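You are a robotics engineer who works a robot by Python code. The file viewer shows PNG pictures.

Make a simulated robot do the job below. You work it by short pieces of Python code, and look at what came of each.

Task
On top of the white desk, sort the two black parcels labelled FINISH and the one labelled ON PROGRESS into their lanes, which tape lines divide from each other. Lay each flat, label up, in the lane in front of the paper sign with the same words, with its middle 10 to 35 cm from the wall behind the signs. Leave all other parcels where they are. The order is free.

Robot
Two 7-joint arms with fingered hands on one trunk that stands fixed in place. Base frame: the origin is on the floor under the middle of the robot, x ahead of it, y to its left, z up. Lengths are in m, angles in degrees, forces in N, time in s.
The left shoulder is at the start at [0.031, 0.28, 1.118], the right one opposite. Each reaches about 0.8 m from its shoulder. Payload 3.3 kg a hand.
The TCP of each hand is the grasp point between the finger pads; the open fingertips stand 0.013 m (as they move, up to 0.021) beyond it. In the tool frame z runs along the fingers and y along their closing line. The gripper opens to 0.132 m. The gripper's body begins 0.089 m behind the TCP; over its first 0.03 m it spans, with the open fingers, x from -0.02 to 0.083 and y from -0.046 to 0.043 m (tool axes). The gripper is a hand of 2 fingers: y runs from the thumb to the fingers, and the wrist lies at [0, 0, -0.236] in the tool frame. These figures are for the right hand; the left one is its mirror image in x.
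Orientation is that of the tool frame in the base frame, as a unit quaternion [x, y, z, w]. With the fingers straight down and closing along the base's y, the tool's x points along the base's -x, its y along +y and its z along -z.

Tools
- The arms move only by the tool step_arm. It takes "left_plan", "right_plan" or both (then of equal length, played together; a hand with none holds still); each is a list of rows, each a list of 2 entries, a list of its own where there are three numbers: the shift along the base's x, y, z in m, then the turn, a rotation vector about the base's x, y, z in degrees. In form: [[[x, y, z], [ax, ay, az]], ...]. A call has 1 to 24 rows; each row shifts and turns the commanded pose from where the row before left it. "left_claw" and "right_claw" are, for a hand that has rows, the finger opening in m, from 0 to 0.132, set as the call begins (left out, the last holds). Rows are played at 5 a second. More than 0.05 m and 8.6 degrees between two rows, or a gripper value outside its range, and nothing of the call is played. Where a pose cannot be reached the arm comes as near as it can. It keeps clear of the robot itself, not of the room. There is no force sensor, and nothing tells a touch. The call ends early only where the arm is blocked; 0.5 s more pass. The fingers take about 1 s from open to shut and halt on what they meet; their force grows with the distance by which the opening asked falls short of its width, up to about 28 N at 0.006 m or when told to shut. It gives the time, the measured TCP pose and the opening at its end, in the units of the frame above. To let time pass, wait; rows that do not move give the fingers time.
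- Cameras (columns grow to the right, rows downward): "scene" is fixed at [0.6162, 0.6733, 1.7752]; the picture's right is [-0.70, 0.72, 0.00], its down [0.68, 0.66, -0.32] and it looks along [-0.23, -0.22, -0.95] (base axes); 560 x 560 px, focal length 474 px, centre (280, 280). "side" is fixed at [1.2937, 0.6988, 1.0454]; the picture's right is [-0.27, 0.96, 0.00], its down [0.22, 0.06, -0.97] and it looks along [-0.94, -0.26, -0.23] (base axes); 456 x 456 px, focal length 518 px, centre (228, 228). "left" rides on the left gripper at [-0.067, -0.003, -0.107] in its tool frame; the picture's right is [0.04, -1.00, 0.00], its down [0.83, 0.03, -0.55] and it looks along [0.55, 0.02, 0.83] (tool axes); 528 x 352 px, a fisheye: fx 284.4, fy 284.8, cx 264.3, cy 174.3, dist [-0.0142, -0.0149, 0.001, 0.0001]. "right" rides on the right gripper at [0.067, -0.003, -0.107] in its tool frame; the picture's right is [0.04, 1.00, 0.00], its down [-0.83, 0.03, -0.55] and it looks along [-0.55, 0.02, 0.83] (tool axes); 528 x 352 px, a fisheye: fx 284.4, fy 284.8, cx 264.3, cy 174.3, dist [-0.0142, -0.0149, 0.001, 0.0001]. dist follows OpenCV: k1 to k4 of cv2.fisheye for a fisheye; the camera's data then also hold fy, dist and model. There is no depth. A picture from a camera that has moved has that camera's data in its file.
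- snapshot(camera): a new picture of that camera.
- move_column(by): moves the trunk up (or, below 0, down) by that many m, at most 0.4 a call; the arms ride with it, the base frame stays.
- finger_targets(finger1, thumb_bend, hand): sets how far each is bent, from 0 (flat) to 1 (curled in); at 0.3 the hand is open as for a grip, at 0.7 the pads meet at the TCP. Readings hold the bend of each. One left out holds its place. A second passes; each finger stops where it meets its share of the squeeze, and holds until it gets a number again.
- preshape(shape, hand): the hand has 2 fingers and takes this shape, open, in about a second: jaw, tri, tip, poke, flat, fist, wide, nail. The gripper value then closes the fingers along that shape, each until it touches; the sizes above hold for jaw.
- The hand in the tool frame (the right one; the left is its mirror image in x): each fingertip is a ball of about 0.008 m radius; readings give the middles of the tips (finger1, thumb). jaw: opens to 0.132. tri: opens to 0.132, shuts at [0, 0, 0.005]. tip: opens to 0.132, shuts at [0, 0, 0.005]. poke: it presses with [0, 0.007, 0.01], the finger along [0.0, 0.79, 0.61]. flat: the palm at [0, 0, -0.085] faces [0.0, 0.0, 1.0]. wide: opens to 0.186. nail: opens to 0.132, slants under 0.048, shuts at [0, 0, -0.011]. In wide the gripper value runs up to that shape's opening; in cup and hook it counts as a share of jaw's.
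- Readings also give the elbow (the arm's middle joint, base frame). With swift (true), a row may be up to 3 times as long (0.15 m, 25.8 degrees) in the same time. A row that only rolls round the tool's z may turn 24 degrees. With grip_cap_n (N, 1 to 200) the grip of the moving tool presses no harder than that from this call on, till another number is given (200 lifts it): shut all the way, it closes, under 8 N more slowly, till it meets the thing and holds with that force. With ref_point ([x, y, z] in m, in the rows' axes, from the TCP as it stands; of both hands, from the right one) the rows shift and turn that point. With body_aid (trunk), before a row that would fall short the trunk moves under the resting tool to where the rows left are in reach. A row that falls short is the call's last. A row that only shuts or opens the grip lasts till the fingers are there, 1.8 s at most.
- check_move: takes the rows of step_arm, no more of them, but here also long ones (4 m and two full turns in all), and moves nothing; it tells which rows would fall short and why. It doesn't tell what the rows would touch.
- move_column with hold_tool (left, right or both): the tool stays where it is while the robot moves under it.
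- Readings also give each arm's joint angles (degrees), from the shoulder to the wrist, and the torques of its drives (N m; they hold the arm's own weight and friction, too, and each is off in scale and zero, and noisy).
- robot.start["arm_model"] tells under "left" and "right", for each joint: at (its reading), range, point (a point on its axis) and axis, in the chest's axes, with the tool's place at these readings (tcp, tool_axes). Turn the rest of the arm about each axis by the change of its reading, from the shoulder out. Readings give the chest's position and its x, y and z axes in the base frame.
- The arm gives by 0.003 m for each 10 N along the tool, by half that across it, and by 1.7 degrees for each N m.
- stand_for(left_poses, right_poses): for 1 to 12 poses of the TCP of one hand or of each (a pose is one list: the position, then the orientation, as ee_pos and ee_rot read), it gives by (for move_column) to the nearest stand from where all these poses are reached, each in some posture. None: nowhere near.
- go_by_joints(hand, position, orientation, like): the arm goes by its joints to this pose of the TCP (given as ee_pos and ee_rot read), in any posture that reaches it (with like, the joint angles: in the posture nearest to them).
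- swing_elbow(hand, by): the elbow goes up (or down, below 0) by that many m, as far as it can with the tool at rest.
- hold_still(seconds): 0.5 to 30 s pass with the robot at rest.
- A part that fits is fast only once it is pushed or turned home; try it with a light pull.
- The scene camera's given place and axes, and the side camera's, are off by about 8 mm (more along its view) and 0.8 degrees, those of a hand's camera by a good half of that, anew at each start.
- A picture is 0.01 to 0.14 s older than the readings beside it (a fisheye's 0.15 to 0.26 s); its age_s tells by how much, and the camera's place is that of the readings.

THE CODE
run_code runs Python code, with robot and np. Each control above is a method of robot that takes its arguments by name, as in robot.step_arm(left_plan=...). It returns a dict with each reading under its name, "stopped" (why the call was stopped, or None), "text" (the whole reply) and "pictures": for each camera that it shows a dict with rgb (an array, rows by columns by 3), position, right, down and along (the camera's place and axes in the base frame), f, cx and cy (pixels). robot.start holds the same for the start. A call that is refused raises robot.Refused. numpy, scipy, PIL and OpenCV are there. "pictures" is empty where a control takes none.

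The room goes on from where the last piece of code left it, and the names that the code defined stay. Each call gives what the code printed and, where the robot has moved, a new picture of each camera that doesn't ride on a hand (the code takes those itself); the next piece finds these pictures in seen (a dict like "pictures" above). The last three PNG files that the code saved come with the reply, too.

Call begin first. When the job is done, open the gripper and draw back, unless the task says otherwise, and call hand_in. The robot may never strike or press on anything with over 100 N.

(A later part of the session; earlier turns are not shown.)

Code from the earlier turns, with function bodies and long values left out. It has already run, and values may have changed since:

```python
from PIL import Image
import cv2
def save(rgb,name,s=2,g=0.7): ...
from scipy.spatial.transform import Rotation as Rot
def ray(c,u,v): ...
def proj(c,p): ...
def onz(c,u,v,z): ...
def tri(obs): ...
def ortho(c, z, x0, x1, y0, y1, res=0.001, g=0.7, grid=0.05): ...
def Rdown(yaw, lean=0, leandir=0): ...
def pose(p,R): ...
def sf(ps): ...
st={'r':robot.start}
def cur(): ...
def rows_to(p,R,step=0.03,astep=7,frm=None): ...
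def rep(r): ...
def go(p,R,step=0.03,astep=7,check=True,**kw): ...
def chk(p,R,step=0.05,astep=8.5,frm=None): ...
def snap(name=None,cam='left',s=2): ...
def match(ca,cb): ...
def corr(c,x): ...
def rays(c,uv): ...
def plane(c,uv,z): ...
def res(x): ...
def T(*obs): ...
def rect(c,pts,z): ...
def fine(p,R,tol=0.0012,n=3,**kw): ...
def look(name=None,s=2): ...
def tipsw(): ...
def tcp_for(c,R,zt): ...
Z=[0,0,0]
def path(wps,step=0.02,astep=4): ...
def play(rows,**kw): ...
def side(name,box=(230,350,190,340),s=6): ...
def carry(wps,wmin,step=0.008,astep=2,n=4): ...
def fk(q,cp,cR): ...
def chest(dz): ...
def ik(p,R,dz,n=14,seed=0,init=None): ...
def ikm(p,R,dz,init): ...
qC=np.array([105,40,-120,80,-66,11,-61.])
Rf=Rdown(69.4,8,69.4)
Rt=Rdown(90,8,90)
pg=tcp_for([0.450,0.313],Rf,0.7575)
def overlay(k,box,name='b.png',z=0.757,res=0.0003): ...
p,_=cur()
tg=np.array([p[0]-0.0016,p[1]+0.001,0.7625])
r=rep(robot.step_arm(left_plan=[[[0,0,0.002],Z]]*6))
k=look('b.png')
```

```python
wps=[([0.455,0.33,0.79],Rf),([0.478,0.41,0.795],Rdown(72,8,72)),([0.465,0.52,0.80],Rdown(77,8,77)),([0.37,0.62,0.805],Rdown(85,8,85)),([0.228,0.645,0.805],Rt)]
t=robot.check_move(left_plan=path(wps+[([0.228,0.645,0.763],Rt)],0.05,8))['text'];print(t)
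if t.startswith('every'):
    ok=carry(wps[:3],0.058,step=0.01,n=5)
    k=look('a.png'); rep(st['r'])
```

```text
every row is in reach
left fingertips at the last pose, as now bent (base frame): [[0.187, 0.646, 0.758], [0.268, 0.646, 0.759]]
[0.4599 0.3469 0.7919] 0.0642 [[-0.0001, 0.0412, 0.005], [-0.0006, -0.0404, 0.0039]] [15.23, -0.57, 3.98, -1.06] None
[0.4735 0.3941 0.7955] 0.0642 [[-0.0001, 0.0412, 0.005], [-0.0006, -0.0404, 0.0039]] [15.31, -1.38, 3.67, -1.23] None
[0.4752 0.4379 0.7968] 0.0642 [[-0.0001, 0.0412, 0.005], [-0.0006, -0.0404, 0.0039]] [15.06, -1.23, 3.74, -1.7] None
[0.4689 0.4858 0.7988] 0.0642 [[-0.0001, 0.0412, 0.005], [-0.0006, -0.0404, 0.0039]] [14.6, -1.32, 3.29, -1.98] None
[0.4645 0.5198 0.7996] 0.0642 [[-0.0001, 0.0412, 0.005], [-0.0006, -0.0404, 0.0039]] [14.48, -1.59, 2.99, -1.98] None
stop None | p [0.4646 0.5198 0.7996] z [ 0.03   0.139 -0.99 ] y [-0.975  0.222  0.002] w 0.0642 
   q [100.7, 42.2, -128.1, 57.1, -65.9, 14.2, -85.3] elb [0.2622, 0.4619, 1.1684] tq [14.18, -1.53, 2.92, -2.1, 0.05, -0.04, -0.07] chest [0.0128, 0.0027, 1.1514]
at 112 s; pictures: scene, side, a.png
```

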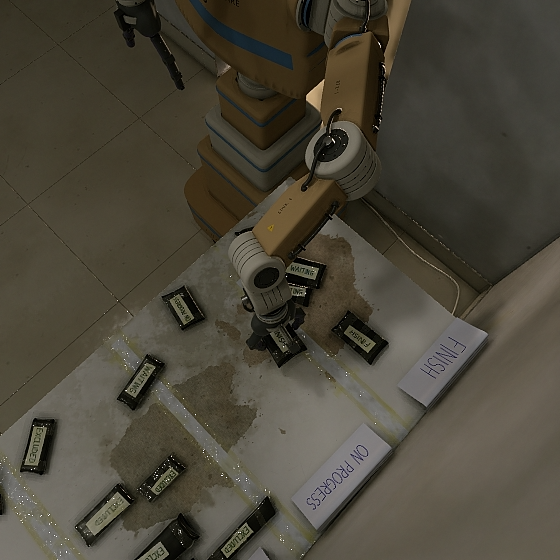

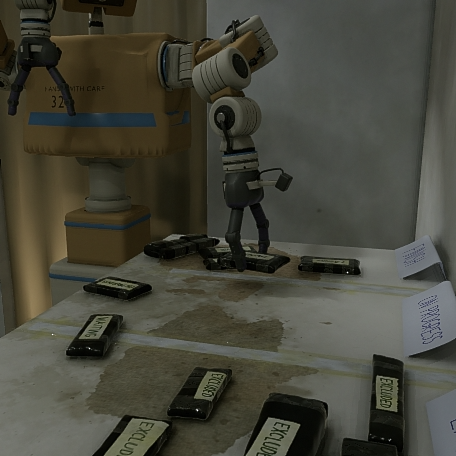

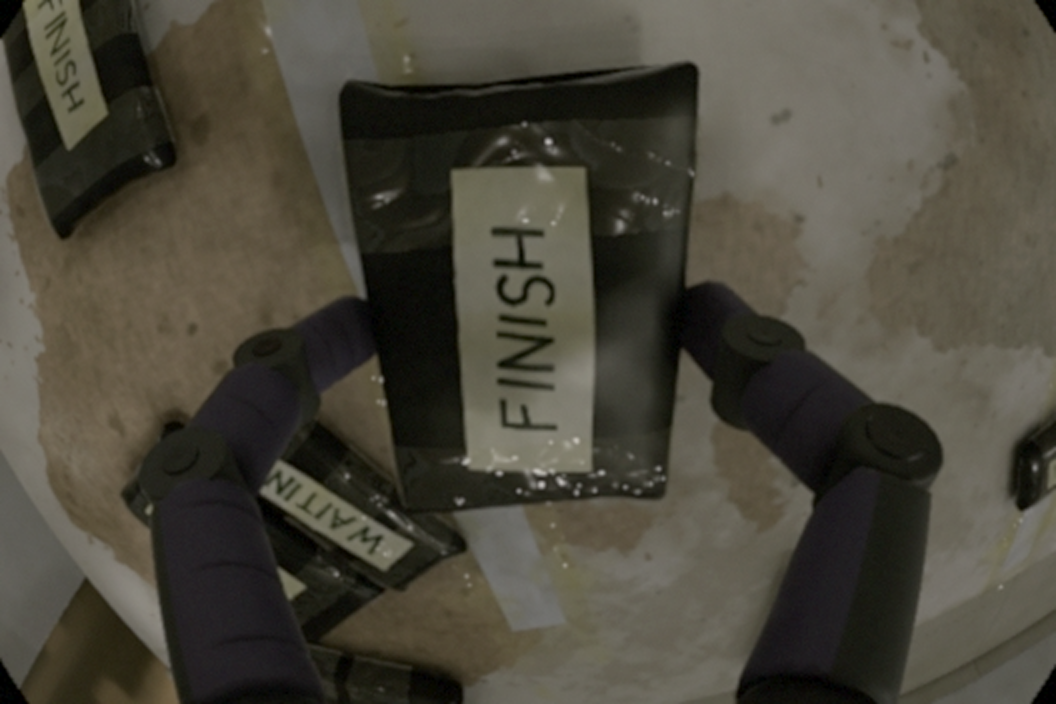

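```python
ok=carry([([0.37,0.62,0.805],Rdown(85,8,85)),([0.232,0.645,0.805],Rt)],0.058,step=0.01,n=5)
k=look('a.png'); rep(st['r'])
overlay(k,(0.12,0.42,0.48,0.78),z=0.75,res=0.0004)
```

```text
[0.433  0.5569 0.7995] 0.0642 [[-0.0001, 0.0412, 0.005], [-0.0006, -0.0404, 0.0039]] [12.77, -2.43, 3.47, -2.07] None
[0.3971 0.5936 0.8032] 0.0642 [[-0.0001, 0.0412, 0.005], [-0.0006, -0.0404, 0.0039]] [11.29, -3.38, 3.48, -1.97] None
[0.3623 0.6237 0.8037] 0.0642 [[-0.0001, 0.0412, 0.005], [-0.0006, -0.0404, 0.0039]] [9.48, -3.8, 3.79, -1.68] None
[0.3152 0.6323 0.8027] 0.0642 [[-0.0001, 0.0412, 0.005], [-0.0006, -0.0404, 0.0039]] [7.71, -4.6, 4.31, -0.52] None
[0.2684 0.6395 0.8066] 0.0641 [[-0.0001, 0.0412, 0.005], [-0.0006, -0.0404, 0.0039]] [5.85, -6.22, 4.6, -0.62] None
[0.2312 0.6471 0.8073] 0.0641 [[-0.0001, 0.0412, 0.005], [-0.0006, -0.0404, 0.0039]] [3.95, -6.29, 4.77, -0.24] None
stop None | p [0.2311 0.6472 0.8071] z [-0.004  0.131 -0.991] y [-1.    -0.003  0.004] w 0.0641 
   q [118.3, 94.6, -122.5, 89.5, -83.0, -9.7, -94.5] elb [0.0373, 0.57, 1.138] tq [4.5, -6.17, 4.77, -0.21, 0.09, 0.02, -0.06] chest [0.0121, 0.0031, 1.1525]
at 121 s; pictures: scene, side, a.png, b.png
```

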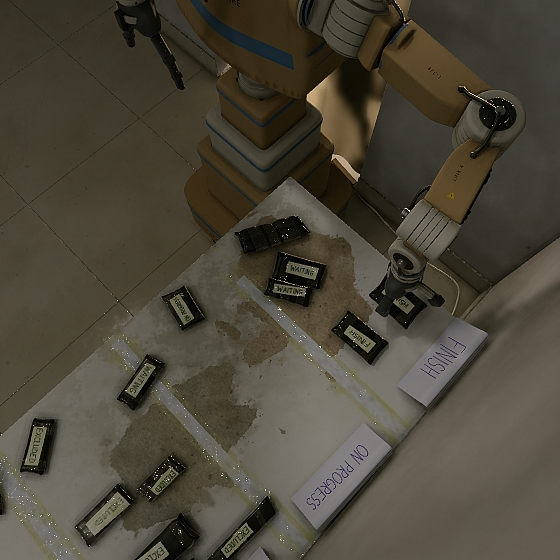

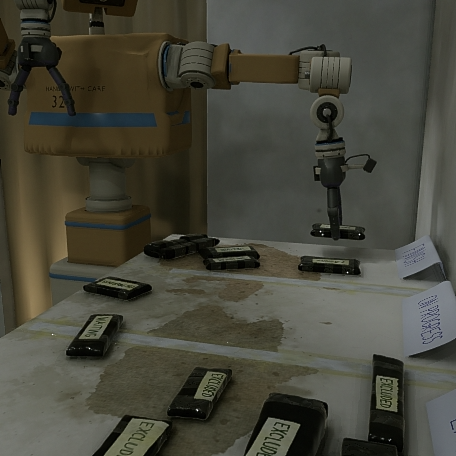

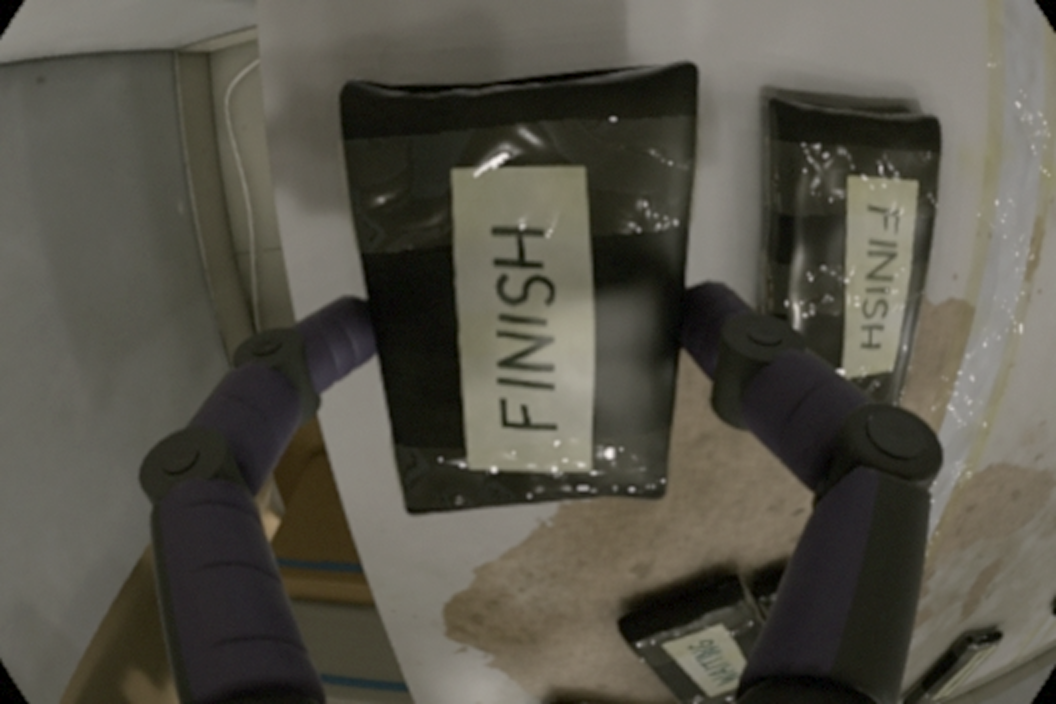

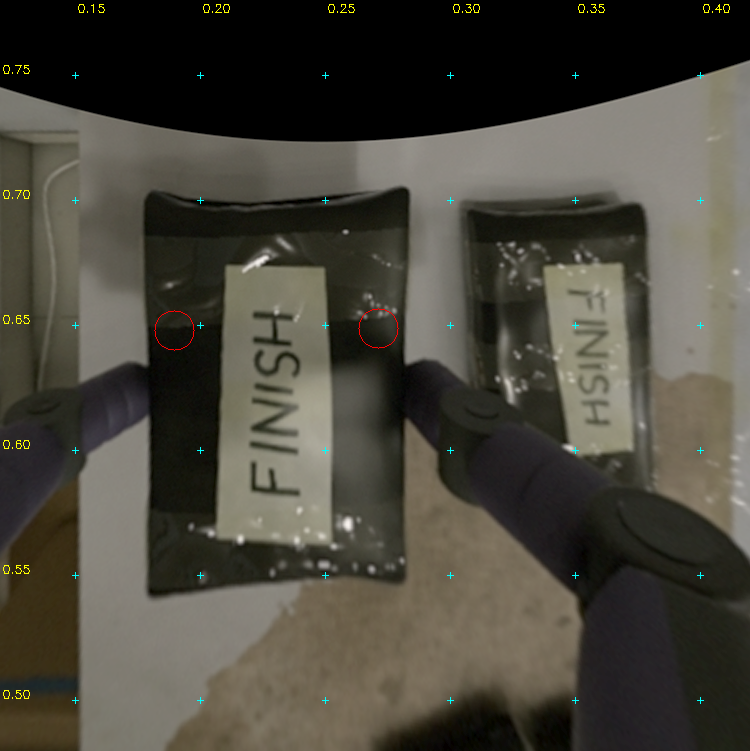

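```python
go([0.231,0.645,0.77],Rt,step=0.006)
st['r']=robot.hold_still(seconds=0.5);rep(st['r'])
for i in range(8):
    if st['r']['left_ee_pos'][2]<0.7645: break
    r=rep(robot.step_arm(left_plan=[[[0,0,-0.0018],Z],[Z,Z]]))
    if i>=4: break
k=look('a.png'); rep(st['r'])
side('c.png',(210,300,270,390),8)
```

```text
stop None | p [0.2329 0.6469 0.766 ] z [ 0.005  0.142 -0.99 ] y [-1.     0.005 -0.004] w 0.0641 
   q [112.2, 92.7, -128.3, 89.4, -70.7, -9.0, -93.5] elb [0.0418, 0.571, 1.1406] tq [5.21, -4.23, 5.01, 0.04, 0.03, -0.08, -0.06] chest [0.0122, 0.0031, 1.1525]
stop None | p [0.2333 0.644  0.7677] z [ 0.006  0.141 -0.99 ] y [-1.     0.006 -0.005] w 0.0641 
   q [112.2, 92.9, -128.1, 89.6, -70.9, -9.2, -93.4] elb [0.0429, 0.5755, 1.139] tq [4.62, -4.73, 5.02, -0.13, 0.15, -0.03, -0.08] chest [0.0121, 0.003, 1.1525]
stop None | p [0.2336 0.6444 0.7675] z [ 0.006  0.141 -0.99 ] y [-1.     0.006 -0.005] w 0.0641 
   q [112.2, 92.7, -128.2, 89.4, -70.8, -9.1, -93.5] elb [0.0447, 0.5719, 1.1392] tq [4.51, -5.04, 4.72, -0.27, 0.14, -0.04, -0.07] chest [0.0122, 0.003, 1.1525]
stop None | p [0.2326 0.6446 0.7668] z [ 0.005  0.142 -0.99 ] y [-1.     0.005 -0.004] w 0.0641 
   q [111.8, 92.6, -128.5, 89.5, -70.2, -9.0, -93.3] elb [0.0447, 0.5719, 1.1392] tq [4.38, -4.87, 4.73, -0.5, 0.2, 0.0, -0.08] chest [0.0121, 0.003, 1.1525]
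stop None | p [0.2327 0.6453 0.7645] z [ 0.005  0.142 -0.99 ] y [-1.     0.005 -0.004] w 0.0641 
   q [111.4, 92.3, -128.8, 89.1, -69.6, -8.8, -93.4] elb [0.0422, 0.5728, 1.1386] tq [3.94, -4.71, 4.06, -0.31, 0.35, 0.26, -0.08] chest [0.012, 0.0026, 1.1525]
stop None | p [0.2323 0.6452 0.7642] z [ 0.002  0.143 -0.99 ] y [-1.     0.006 -0.001] w 0.0639 
   q [111.3, 92.2, -128.9, 89.0, -69.5, -8.7, -93.4] elb [0.0422, 0.5728, 1.1386] tq [3.03, -3.04, 3.3, -0.65, 0.06, 0.2, -0.08] chest [0.01, 0.0032, 1.1524]
stop None | p [0.2322 0.6453 0.7641] z [ 0.002  0.142 -0.99 ] y [-1.     0.004 -0.001] w 0.0639 
   q [111.3, 92.2, -128.8, 88.9, -69.5, -8.6, -93.5] elb [0.0422, 0.5728, 1.1386] tq [3.21, -3.14, 3.21, -0.47, 0.05, 0.12, -0.07] chest [0.0101, 0.003, 1.1523]
at 126 s; pictures: scene, side, a.png, c.png
```

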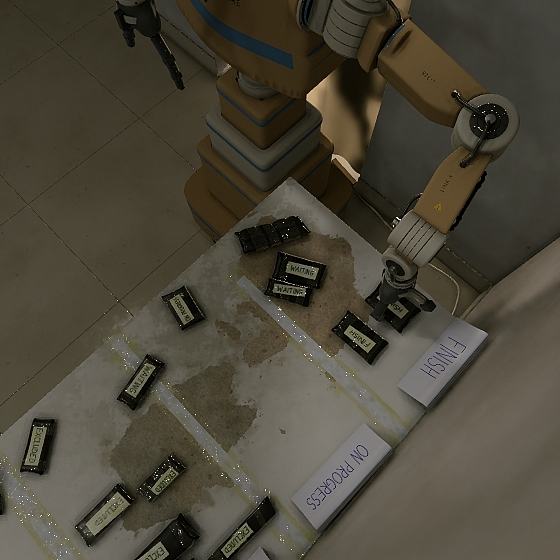

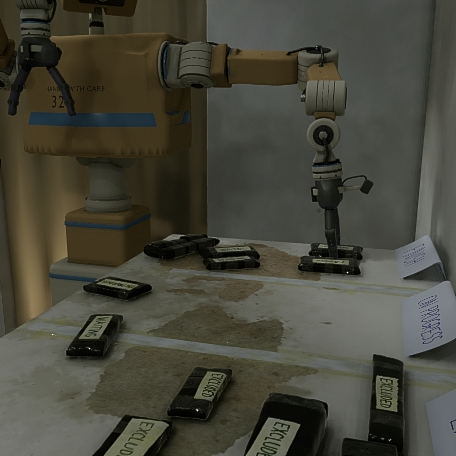

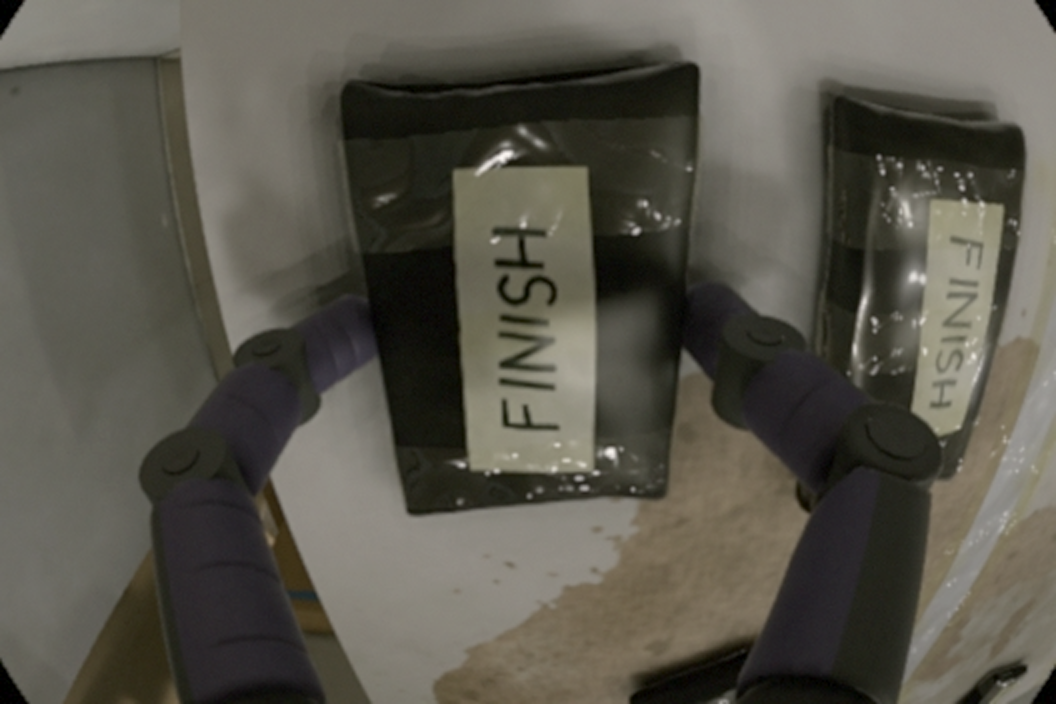

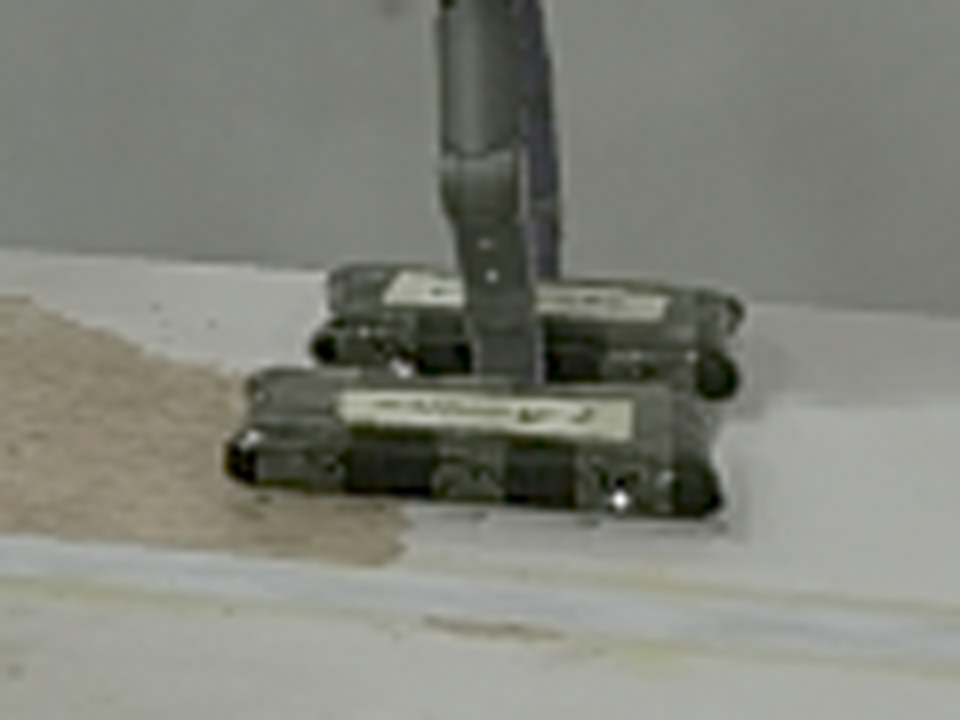

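```python
rep(robot.step_arm(left_plan=[[[0,0,0.002],Z],[[0,0,0.001],Z]]+[[Z,Z]]*3,left_claw=0.083))
p,_=cur()
go([p[0],p[1],0.81],Rt,step=0.008)
k=look('a.png')
play(path([([0.29,0.61,0.83],Rdown(85,8,85)),([0.47,0.45,0.83],Rdown(79,12,79))],0.025))
r=rep(robot.move_column(by=-0.15,hold_tool='left')); print(r['chest axes'],r['right_ee_pos'])
Ro=Rdown(79,16,79)
print(robot.check_move(left_plan=path([([0.563,0.315,0.80],Ro),([0.563,0.315,0.763],Ro),([0.563,0.315,0.78],Ro),([0.55,0.42,0.78],Rdown(60,16,60)),([0.53,0.56,0.78],Rdown(35,16,35)),([0.53,0.56,0.763],Rdown(35,16,35))],0.05,8))['text'])
```

```text
stop None | p [0.2306 0.6462 0.7655] z [ 0.003  0.144 -0.99 ] y [-1.     0.004 -0.003] w 0.0882 
   q [111.4, 92.7, -128.5, 89.4, -69.9, -9.0, -93.6] elb [0.0406, 0.5736, 1.1404] tq [4.35, -3.99, 4.53, -0.23, 0.21, 0.04, -0.1] chest [0.0102, 0.0036, 1.1523]
stop None | p [0.2312 0.6458 0.8091] z [ 0.006  0.141 -0.99 ] y [-1.    -0.001 -0.006] w 0.0845 
   q [115.5, 95.3, -119.3, 91.2, -82.9, -10.4, -93.6] elb [0.0287, 0.5707, 1.1398] tq [3.85, -5.57, 4.56, -0.47, 0.19, 0.1, -0.07] chest [0.0101, 0.0037, 1.1523]
stop None | p [0.4729 0.4479 0.8281] z [ 0.038  0.204 -0.978] y [-0.981  0.192  0.002] w 0.0845 
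   q [104.0, 37.6, -121.6, 69.7, -74.5, 5.7, -69.5] elb [0.2732, 0.4367, 1.1853] tq [14.82, -1.63, 4.19, -2.02, 0.07, -0.01, -0.04] chest [0.0125, 0.0009, 1.1518]
stop None | p [0.4733 0.4497 0.8297] z [ 0.042  0.206 -0.978] y [-0.981  0.195 -0.   ] w 0.0845 
   q [134.0, 35.1, -132.8, 75.7, -83.9, 21.9, -70.9] elb [0.2567, 0.4303, 1.1389] tq [12.75, -3.82, 3.25, -2.88, 0.07, -0.08, -0.07] chest [0.0293, 0.0024, 1.0034]
[[0.9926, -0.0002, -0.121], [0.0, 1.0, -0.0018], [0.121, 0.0018, 0.9926]] [0.284, 0.0029, 0.8945]
left hand would fall short: row 4 (row 4: joint 3 at its end (1 is at the shoulder); short by 0.008 m and 0.0 degrees; another posture of the arm reaches the last pose; with body_aid the robot looks for a place from which the rows are in reach)
left fingertips at the last pose, as now bent (base frame): [[0.502, 0.601, 0.758], [0.56, 0.519, 0.758]]
at 136 s; pictures: scene, side, a.png
```

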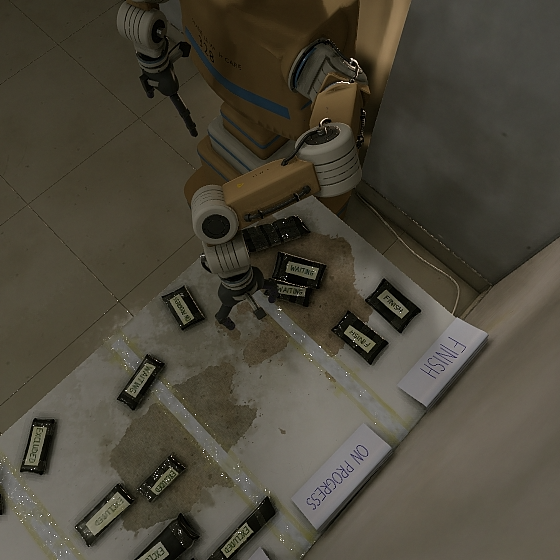

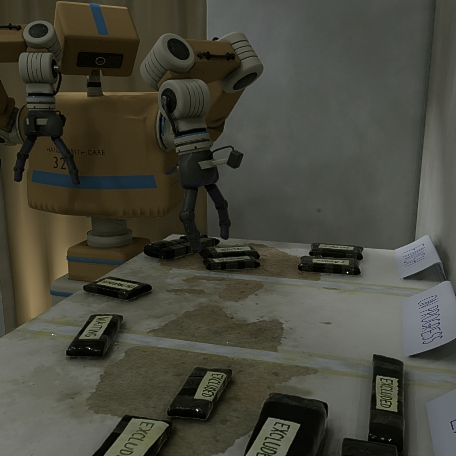

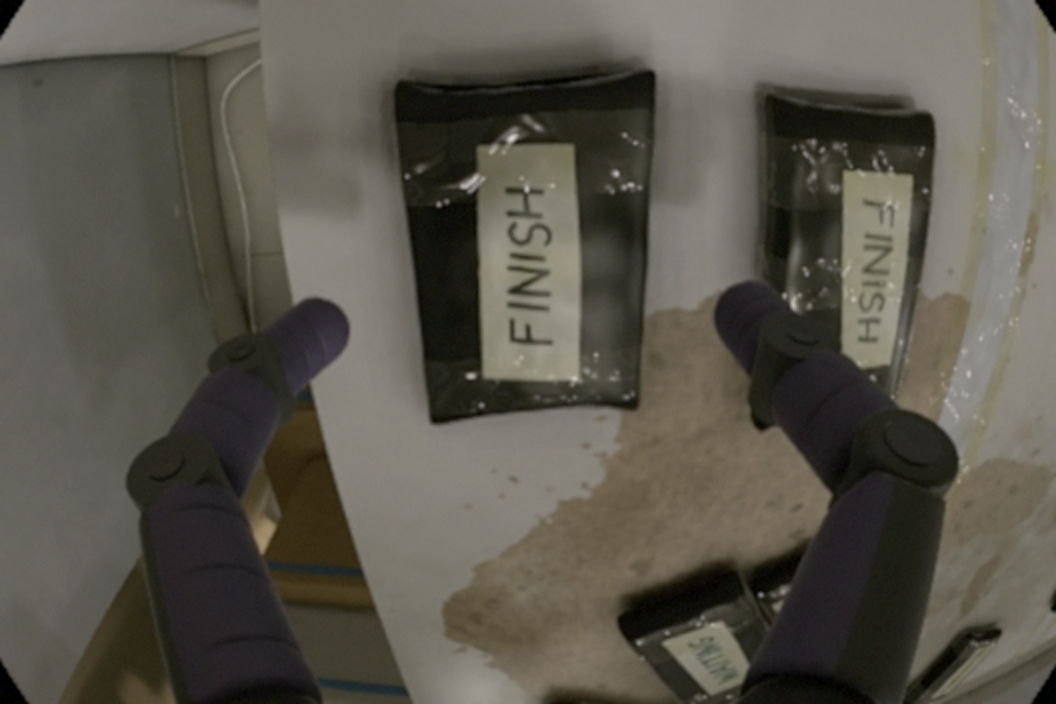

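```python
def Rlr(yaw,lean,roll):
    # lean about closing axis toward azimuth yaw, then extra lean toward azimuth yaw-90
    a=np.radians(yaw-90); ax=np.array([np.sin(a),-np.cos(a),0])
    return Rot.from_rotvec(ax*np.radians(roll))*Rdown(yaw,lean,yaw)
dz=-0.115
for ln in (10,16,22,28):
    for ro in (0,2,4):
        print(ln,ro,ikm(np.array([0.563,0.315,0.763]),Rlr(79,ln,ro),dz,qC)[:2],ikm(np.array([0.563,0.315,0.79]),Rlr(79,ln,ro),dz,qC)[:2])
for ln in (15,22):
    print('long',ln,ikm(np.array([0.563,0.315,0.763]),Rdown(-11,ln,-11),dz,qC)[:2],ikm(np.array([0.565,0.59,0.763]),Rdown(20,ln,20),dz,qC)[:2])
for ln in (22,28):
  for az in (30,45):
    print('place',ln,az,ikm(np.array([0.555,0.59,0.763]),Rlr(az,ln,2),dz,qC)[:2])
for ln,ro in ((16,2),(22,0),(22,2),(22,3)):
    Ro=Rlr(79,ln,ro)
    print(ln,ro,robot.check_move(left_plan=path([([0.555,0.33,0.80],Ro),([0.563,0.315,0.785],Ro),([0.563,0.315,0.763],Ro),([0.563,0.315,0.773],Ro),([0.55,0.42,0.773],Rlr(55,ln,ro)),([0.545,0.58,0.773],Rlr(32,ln,ro)),([0.545,0.58,0.763],Rlr(32,ln,ro))],0.05,8))['text'])
```

```text
10 0 (1, [112, 0, -146, 32, -75, 45, -71]) (-1, [115, 0, -147, 31, -78, 48, -74])
10 2 (10, [115, 6, -137, 42, -74, 35, -67]) (6, [117, 4, -141, 39, -76, 40, -69])
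10 4 (12, [117, 10, -134, 50, -72, 30, -62]) (11, [120, 9, -136, 49, -73, 34, -64])
16 0 (3, [111, -2, -144, 32, -78, 39, -70]) (-1, [114, -3, -147, 30, -81, 43, -73])
16 2 (9, [115, 3, -138, 43, -75, 31, -64]) (6, [118, 2, -141, 42, -77, 35, -66])
16 4 (11, [117, 7, -135, 51, -73, 26, -59]) (9, [120, 6, -137, 50, -75, 30, -60])
22 0 (2, [111, -5, -145, 32, -80, 34, -68]) (0, [112, -7, -147, 29, -83, 38, -73])
22 2 (7, [114, 0, -140, 44, -77, 27, -61]) (5, [117, -1, -142, 42, -79, 31, -63])
22 4 (9, [116, 3, -137, 51, -75, 23, -56]) (7, [119, 2, -139, 51, -77, 27, -58])
28 0 (0, [108, -9, -147, 30, -82, 31, -68]) (-1, [112, -8, -147, 32, -84, 32, -69])
28 2 (4, [113, -4, -141, 42, -80, 24, -60]) (3, [116, -5, -143, 41, -81, 28, -62])
28 4 (6, [115, -1, -139, 50, -78, 20, -54]) (5, [118, -2, -141, 50, -79, 24, -56])
long 15 (23, [120, 30, -124, 73, -61, 17, -145]) (-1, [108, 32, -147, 19, -57, 47, -155])
long 22 (26, [119, 38, -120, 85, -58, 6, -142]) (16, [114, 44, -130, 40, -58, 22, -156])
place 22 30 (22, [115, 47, -124, 45, -62, 14, -147])
place 22 45 (19, [114, 43, -125, 42, -65, 11, -131])
place 28 30 (25, [116, 55, -119, 61, -59, 1, -142])
place 28 45 (21, [115, 49, -122, 58, -63, -2, -125])
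16 2 every row is in reach
left fingertips at the last pose, as now bent (base frame): [[0.519, 0.622, 0.756], [0.572, 0.538, 0.759]]
22 0 every row is in reach
left fingertips at the last pose, as now bent (base frame): [[0.519, 0.623, 0.758], [0.573, 0.538, 0.758]]
22 2 every row is in reach
left fingertips at the last pose, as now bent (base frame): [[0.519, 0.623, 0.756], [0.573, 0.538, 0.76]]
22 3 every row is in reach
left fingertips at the last pose, as now bent (base frame): [[0.519, 0.622, 0.755], [0.573, 0.538, 0.76]]
at 136 s; pictures: scene, side
```

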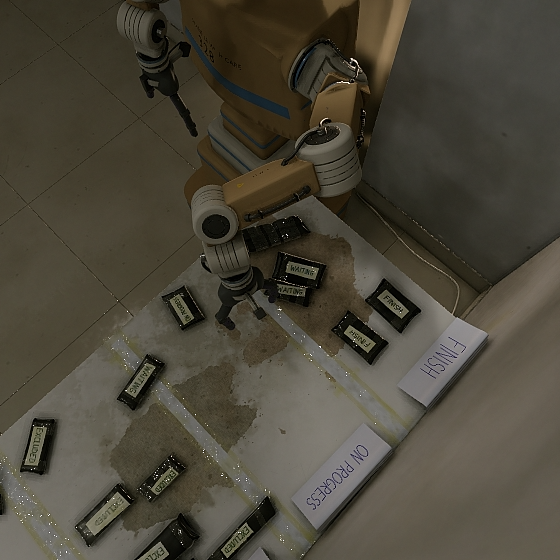

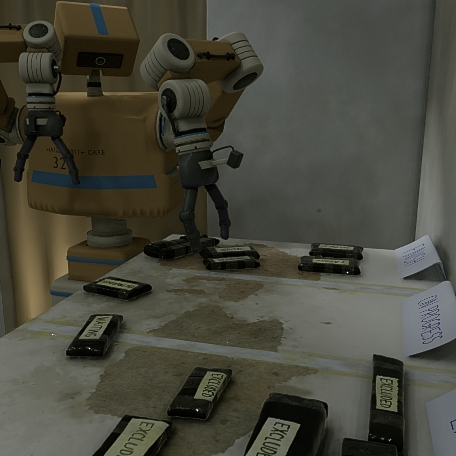

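```python
Ro=Rlr(79,21,1.2)
play(path([([0.53,0.37,0.815],Rlr(79,19,3)),([0.558,0.318,0.80],Rlr(79,21,2)),([0.563,0.313,0.785],Ro)],0.015,3),left_claw=0.08)
k=look('a.png'); rep(st['r']); print(tipsw())
overlay(k,(0.46,0.66,0.22,0.41))
```

```text
stop None | p [0.5627 0.3131 0.7853] z [ 0.082  0.35  -0.933] y [-0.983  0.182 -0.018] w 0.0785 
   q [116.4, -2.1, -142.2, 40.8, -79.7, 32.9, -64.5] elb [0.3282, 0.2527, 1.0761] tq [16.57, 0.52, 0.2, -3.74, -0.1, -0.07, -0.12] chest [0.0296, 0.0027, 1.0028]
stop None | p [0.5628 0.3132 0.7855] z [ 0.082  0.35  -0.933] y [-0.983  0.182 -0.018] w 0.0785 
   q [116.4, -2.1, -142.3, 40.7, -79.7, 33.0, -64.6] elb [0.3282, 0.2527, 1.0761] tq [16.34, -0.07, 0.41, -3.56, -0.12, -0.14, -0.06] chest [0.0297, 0.0026, 1.0028]
[[0.51635699 0.32331552 0.77996984]
 [0.61040543 0.30625721 0.78182025]]
at 140 s; pictures: scene, side, a.png, b.png
```

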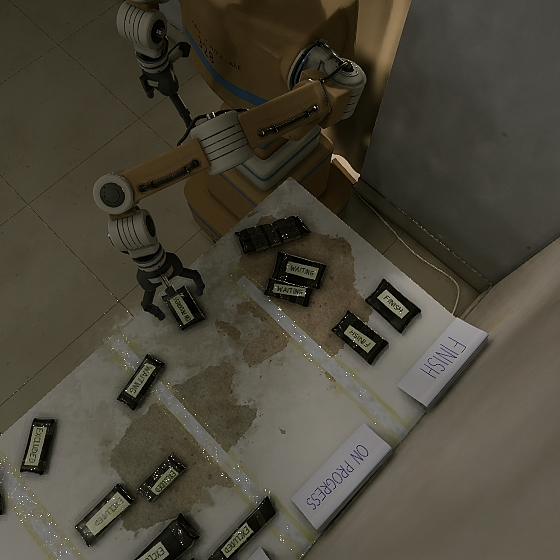

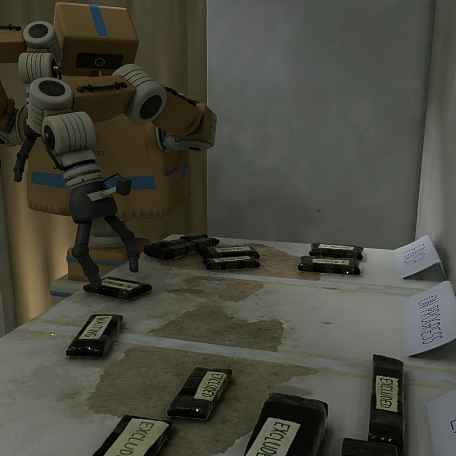

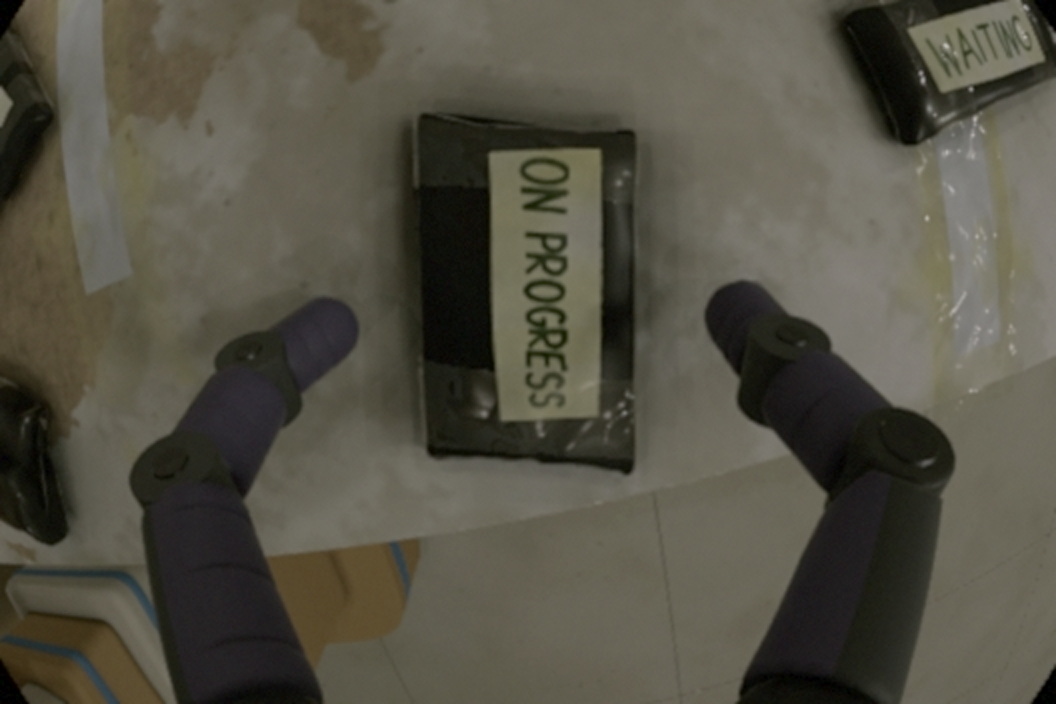

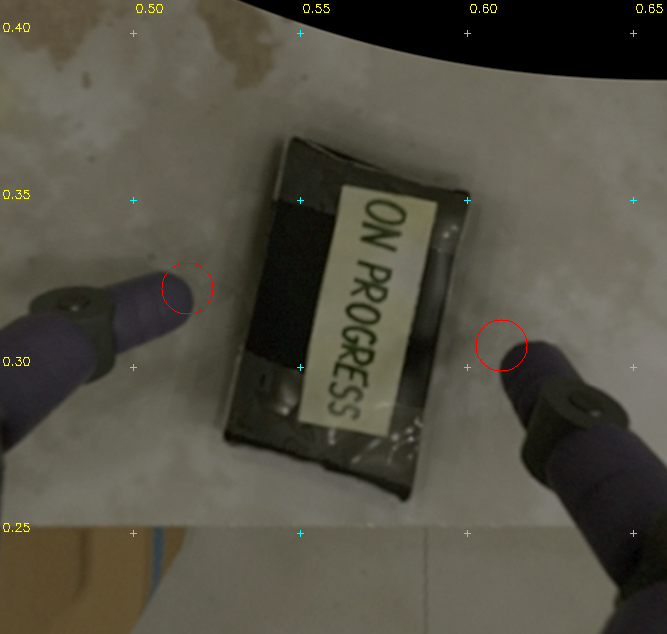

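```python
p,_=cur(); tg=np.array([p[0]+0.0005,p[1]+0.0003,0.767])
go(tg,Ro,step=0.005,left_claw=0.072)
for i in range(5):
    r=rep(robot.step_arm(left_plan=[[[0,0,-0.0013],Z],[Z,Z]]))
    if r['left_ee_pos'][2]<0.7632 or r['left_joint torques'][0]<14.3: break
r=rep(robot.step_arm(left_plan=[[Z,Z]]*5,left_claw=0.04,grip_cap_n=16)); print(r['left_fingertips'])
k=look('a.png'); rep(st['r']); zgrip=st['r']['left_ee_pos'][2]
r=rep(robot.step_arm(left_plan=[[[0,0,0.002],Z]]*6)); print(r['left_fingertips'])
k=look('b.png'); rep(st['r'])
side('c.png',(240,320,60,180),8)
```

```text
stop None | p [0.5626 0.3144 0.7662] z [ 0.091  0.341 -0.936] y [-0.981  0.192 -0.025] w 0.0714 
   q [115.0, 0.0, -139.5, 43.7, -78.0, 28.9, -62.4] elb [0.3276, 0.2627, 1.0712] tq [15.58, -0.25, 0.69, -3.69, 0.04, -0.04, -0.13] chest [0.0296, 0.0027, 1.0028]
stop None | p [0.5624 0.3135 0.7656] z [ 0.086  0.344 -0.935] y [-0.981  0.194 -0.019] w 0.0711 
   q [114.9, -0.2, -139.8, 43.4, -78.1, 29.2, -62.6] elb [0.3288, 0.2609, 1.0701] tq [14.19, -0.41, 0.99, -2.73, 0.03, 0.48, -0.03] chest [0.0294, 0.0025, 1.0028]
stop None | p [0.562  0.3132 0.7653] z [ 0.088  0.341 -0.936] y [-0.981  0.191 -0.023] w 0.0505 
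   q [114.9, -0.1, -139.6, 43.6, -78.1, 29.1, -62.5] elb [0.3288, 0.2609, 1.0701] tq [15.1, 0.35, 1.13, -3.19, 0.39, -0.06, -0.04] chest [0.0292, 0.0025, 1.0028]
[[-0.0001, 0.0351, 0.0055], [0.0001, -0.0308, 0.0053]]
stop None | p [0.562  0.3132 0.7653] z [ 0.088  0.341 -0.936] y [-0.981  0.191 -0.023] w 0.0505 
   q [114.9, -0.1, -139.6, 43.6, -78.1, 29.1, -62.5] elb [0.3288, 0.2609, 1.0701] tq [15.01, 0.35, 0.85, -3.31, 0.38, -0.06, -0.03] chest [0.0292, 0.0025, 1.0028]
stop None | p [0.5603 0.314  0.7768] z [ 0.09   0.342 -0.935] y [-0.981  0.194 -0.023] w 0.0504 
   q [116.2, 0.0, -139.5, 43.8, -78.9, 29.7, -63.1] elb [0.3257, 0.2631, 1.0767] tq [16.7, 0.59, 1.11, -3.54, -0.16, -0.2, 0.0] chest [0.0297, 0.0026, 1.0028]
[[-0.0001, 0.0351, 0.0055], [0.0001, -0.0308, 0.0053]]
stop None | p [0.5608 0.3137 0.7773] z [ 0.09   0.342 -0.935] y [-0.981  0.194 -0.023] w 0.0504 
   q [116.2, -0.3, -139.8, 43.4, -78.9, 30.0, -63.3] elb [0.3266, 0.2611, 1.0753] tq [16.22, -0.02, 0.63, -3.77, -0.14, -0.12, -0.12] chest [0.0297, 0.0026, 1.0028]
at 146 s; pictures: scene, side, a.png, b.png, c.png
```

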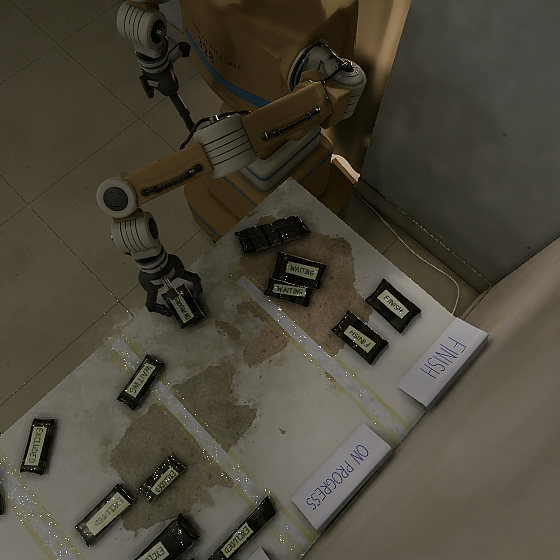

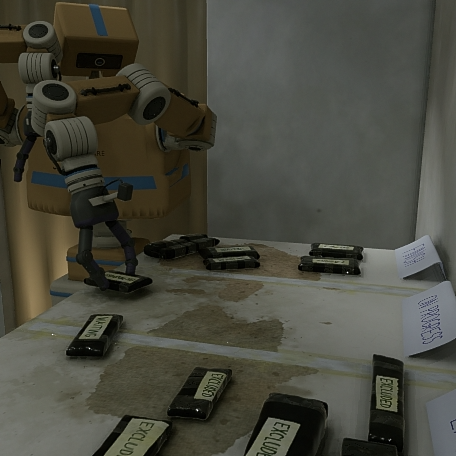

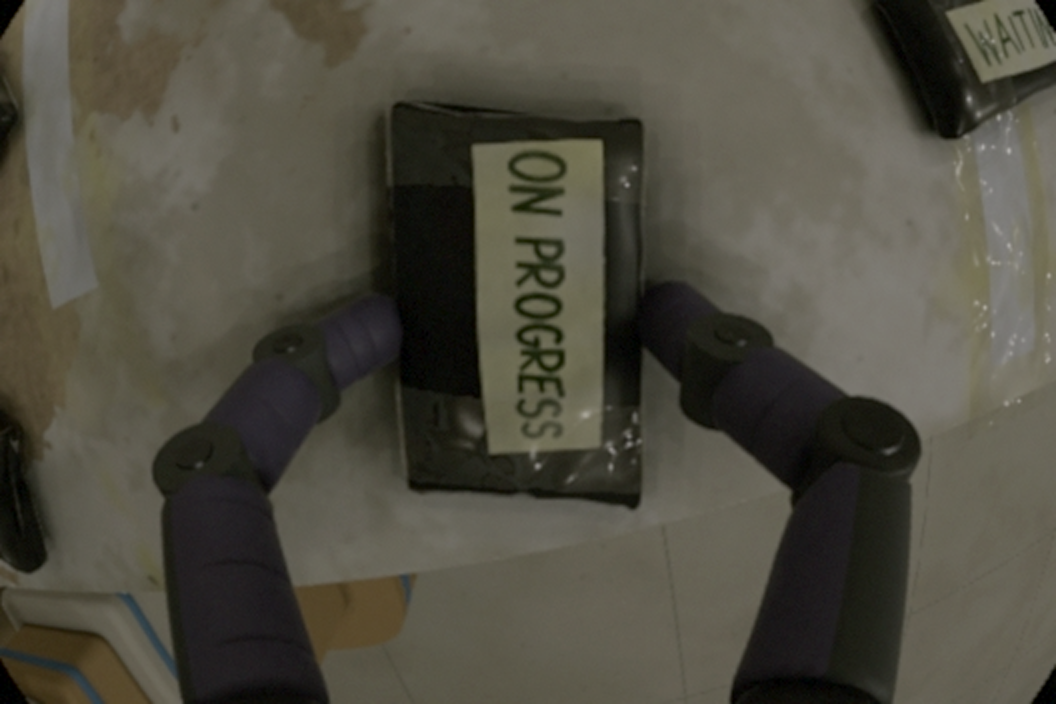

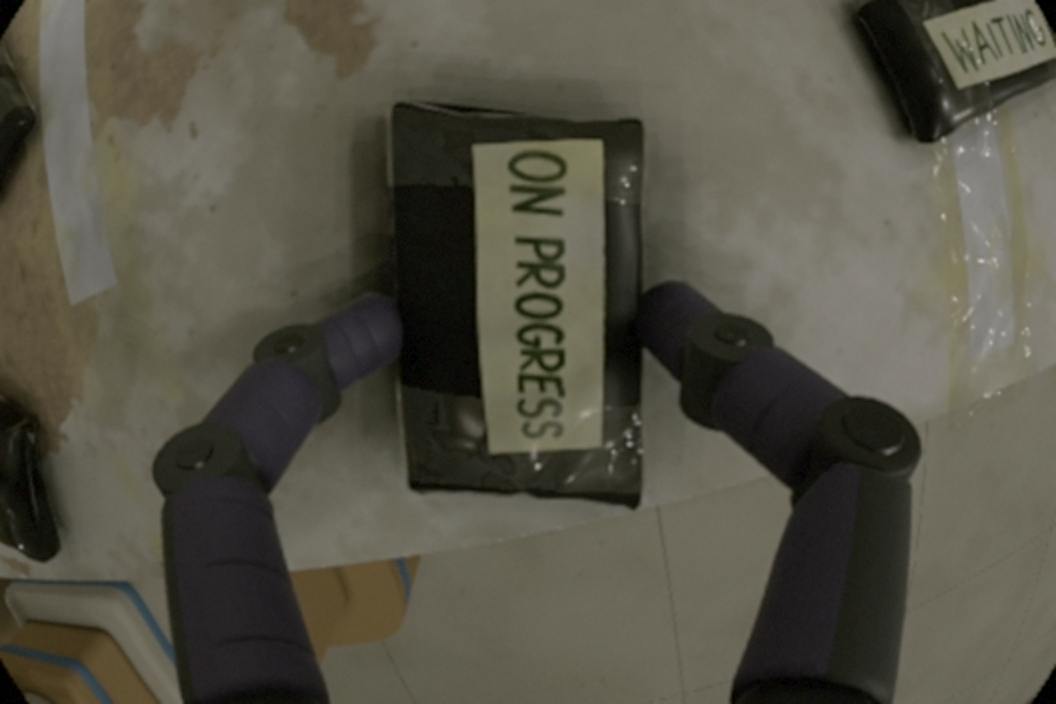

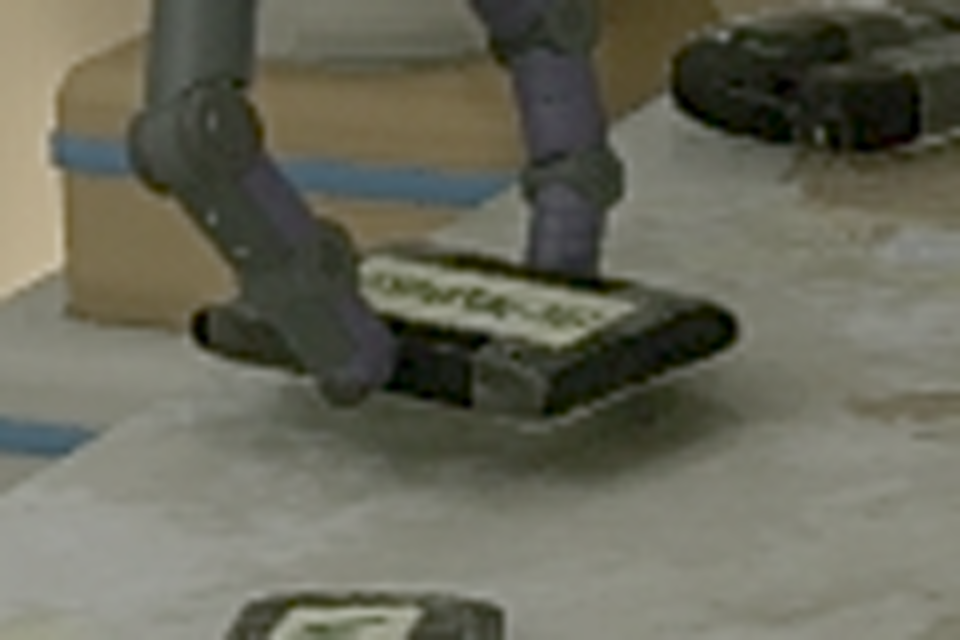

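```python
Rq=Rlr(34,21,1.2)
wps=[([0.552,0.35,0.777],Rlr(72,21,1.2)),([0.548,0.45,0.777],Rlr(50,21,1.2)),([0.545,0.59,0.777],Rq)]
t=robot.check_move(left_plan=path(wps+[([0.545,0.59,0.764],Rq)],0.05,8))['text'];print(t)
if t.startswith('every'):
    ok=carry(wps,0.045,step=0.009,astep=2,n=5)
    k=look('a.png'); rep(st['r'])
```

```text
every row is in reach
left fingertips at the last pose, as now bent (base frame): [[0.529, 0.619, 0.758], [0.566, 0.564, 0.759]]
[0.5526 0.3496 0.777 ] 0.0504 [[-0.0001, 0.0351, 0.0055], [0.0001, -0.0308, 0.0053]] [15.52, -0.88, 2.1, -3.36] None
[0.5518 0.391  0.7748] 0.0504 [[-0.0001, 0.0351, 0.0055], [0.0001, -0.0308, 0.0053]] [15.55, -1.15, 2.62, -3.11] None
[0.5507 0.433  0.7753] 0.0504 [[-0.0001, 0.0351, 0.0055], [0.0001, -0.0308, 0.0053]] [15.18, -2.45, 3.57, -2.47] None
[0.5508 0.4758 0.7759] 0.0504 [[-0.0001, 0.0351, 0.0055], [0.0001, -0.0308, 0.0053]] [14.52, -3.38, 3.21, -3.02] None
[0.5495 0.5184 0.7767] 0.0504 [[-0.0001, 0.0351, 0.0055], [0.0001, -0.0308, 0.0053]] [14.46, -3.37, 3.67, -2.32] None
[0.5499 0.5612 0.777 ] 0.0504 [[-0.0001, 0.0351, 0.0055], [0.0001, -0.0308, 0.0053]] [13.84, -4.2, 3.74, -2.52] None
[0.5478 0.5884 0.7765] 0.0504 [[-0.0001, 0.0351, 0.0055], [0.0001, -0.0308, 0.0053]] [13.95, -3.8, 3.31, -2.42] None
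stop None | p [0.548  0.5885 0.7767] z [ 0.312  0.187 -0.931] y [-0.56   0.828 -0.022] w 0.0504 
   q [119.7, 46.8, -128.0, 50.2, -65.0, 13.0, -139.7] elb [0.251, 0.4763, 1.0691] tq [13.61, -4.23, 3.14, -2.15, 0.62, -0.05, -0.06] chest [0.0291, 0.0029, 1.0016]
at 158 s; pictures: scene, side, a.png
```

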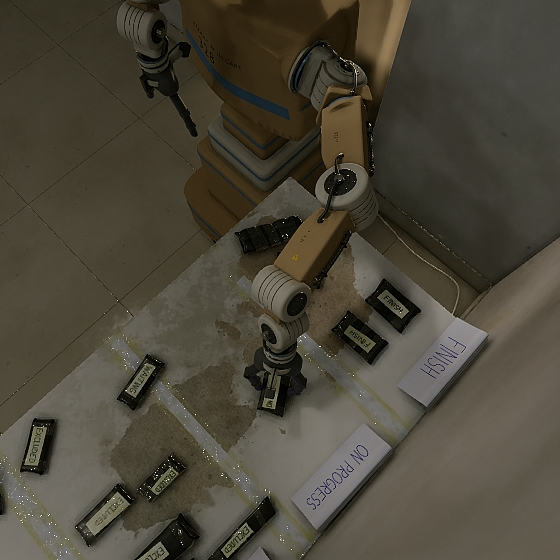

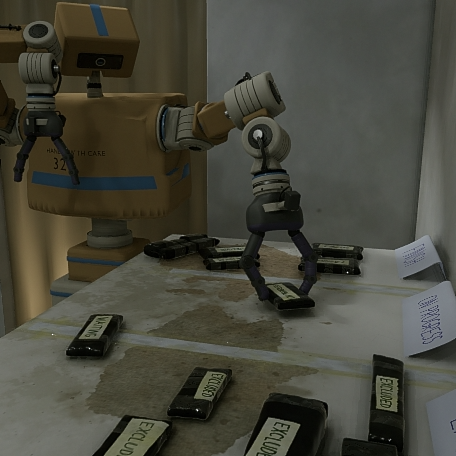

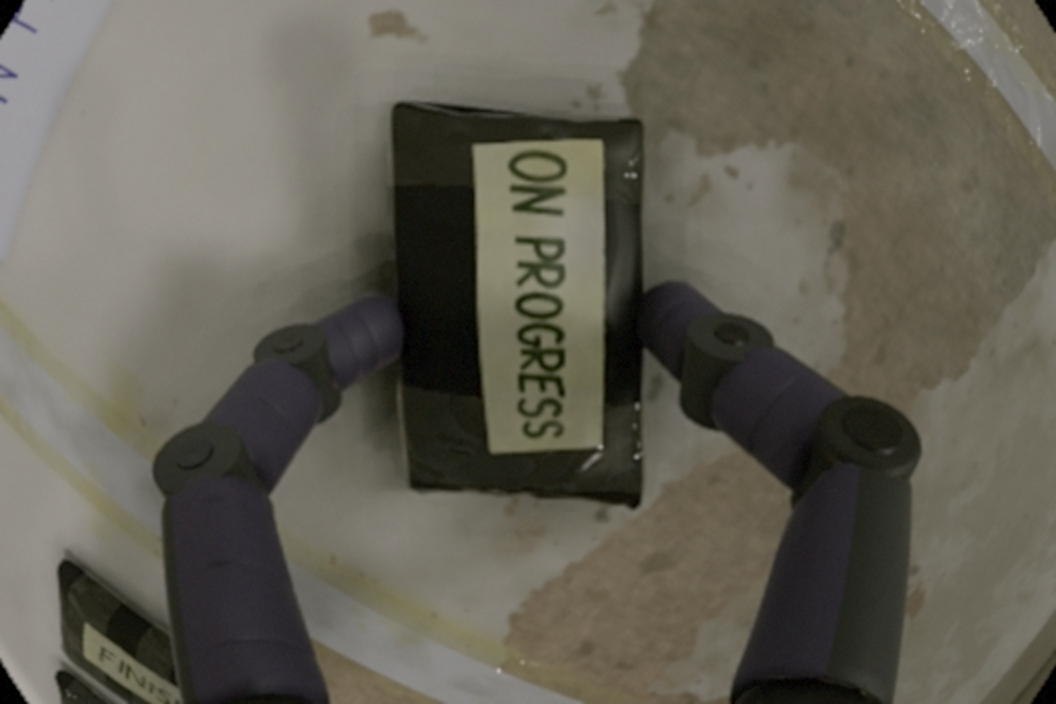

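```python
p,_=cur()
go([p[0],p[1],0.7675],Rq,step=0.003)
for i in range(4):
    if st['r']['left_ee_pos'][2]<0.7655 or st['r']['left_joint torques'][0]<12: break
    r=rep(robot.step_arm(left_plan=[[[0,0,-0.0013],Z],[Z,Z]]))
rep(robot.step_arm(left_plan=[[Z,Z],[[0,0,0.001],Z],[[0,0,0.001],Z]]+[[Z,Z]]*2,left_claw=0.08))
p,_=cur()
go([p[0]-0.004,p[1]-0.003,0.80],Rq,step=0.007)
go([0.53,0.58,0.88],Rlr(25,30,0),step=0.02)
k=look('a.png')
Image.fromarray(ortho(k,0.75,0.35,0.80,0.42,0.90,res=0.0005)).save('b.png')
```

```text
stop None | p [0.5479 0.5896 0.7688] z [ 0.306  0.181 -0.935] y [-0.561  0.827 -0.023] w 0.0504 
   q [118.3, 46.3, -128.1, 49.0, -64.3, 13.9, -139.9] elb [0.2538, 0.4764, 1.0655] tq [13.35, -4.11, 2.73, -2.74, 0.65, -0.05, -0.05] chest [0.0291, 0.0029, 1.0016]
stop None | p [0.5473 0.5876 0.766 ] z [ 0.306  0.181 -0.935] y [-0.561  0.827 -0.023] w 0.0504 
   q [118.2, 46.7, -128.0, 49.4, -64.1, 13.6, -139.8] elb [0.2541, 0.479, 1.0639] tq [13.15, -4.16, 2.84, -2.37, 0.68, -0.01, -0.1] chest [0.0291, 0.0029, 1.0016]
stop None | p [0.5463 0.5885 0.7656] z [ 0.307  0.181 -0.935] y [-0.558  0.829 -0.023] w 0.0504 
   q [118.1, 46.7, -127.9, 49.8, -64.0, 13.3, -139.6] elb [0.2505, 0.4765, 1.0619] tq [11.84, -3.66, 2.44, -2.28, 0.2, 0.21, -0.08] chest [0.0289, 0.0027, 1.0017]
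stop None | p [0.5484 0.5886 0.7668] z [ 0.305  0.179 -0.935] y [-0.56   0.828 -0.024] w 0.0839 
   q [118.1, 46.3, -128.1, 49.0, -64.1, 13.9, -139.9] elb [0.255, 0.474, 1.0639] tq [13.57, -3.38, 2.95, -2.0, 0.55, -0.03, -0.05] chest [0.0291, 0.0029, 1.0016]
stop None | p [0.5442 0.5854 0.7992] z [ 0.311  0.186 -0.932] y [-0.559  0.829 -0.021] w 0.0838 
   q [123.1, 46.7, -128.1, 51.0, -68.3, 13.3, -140.4] elb [0.2442, 0.4765, 1.0832] tq [13.05, -4.27, 3.14, -2.44, 0.58, 0.04, -0.09] chest [0.029, 0.0028, 1.0016]
stop None | p [0.5282 0.5788 0.8798] z [ 0.454  0.213 -0.865] y [-0.421  0.907  0.002] w 0.0838 
   q [139.2, 56.5, -125.5, 70.9, -73.5, 3.1, -144.3] elb [0.1892, 0.5103, 1.1097] tq [10.95, -6.61, 4.65, -1.62, 0.75, -0.13, -0.04] chest [0.0289, 0.0029, 1.0016]
at 166 s; pictures: scene, side, a.png, b.png
```

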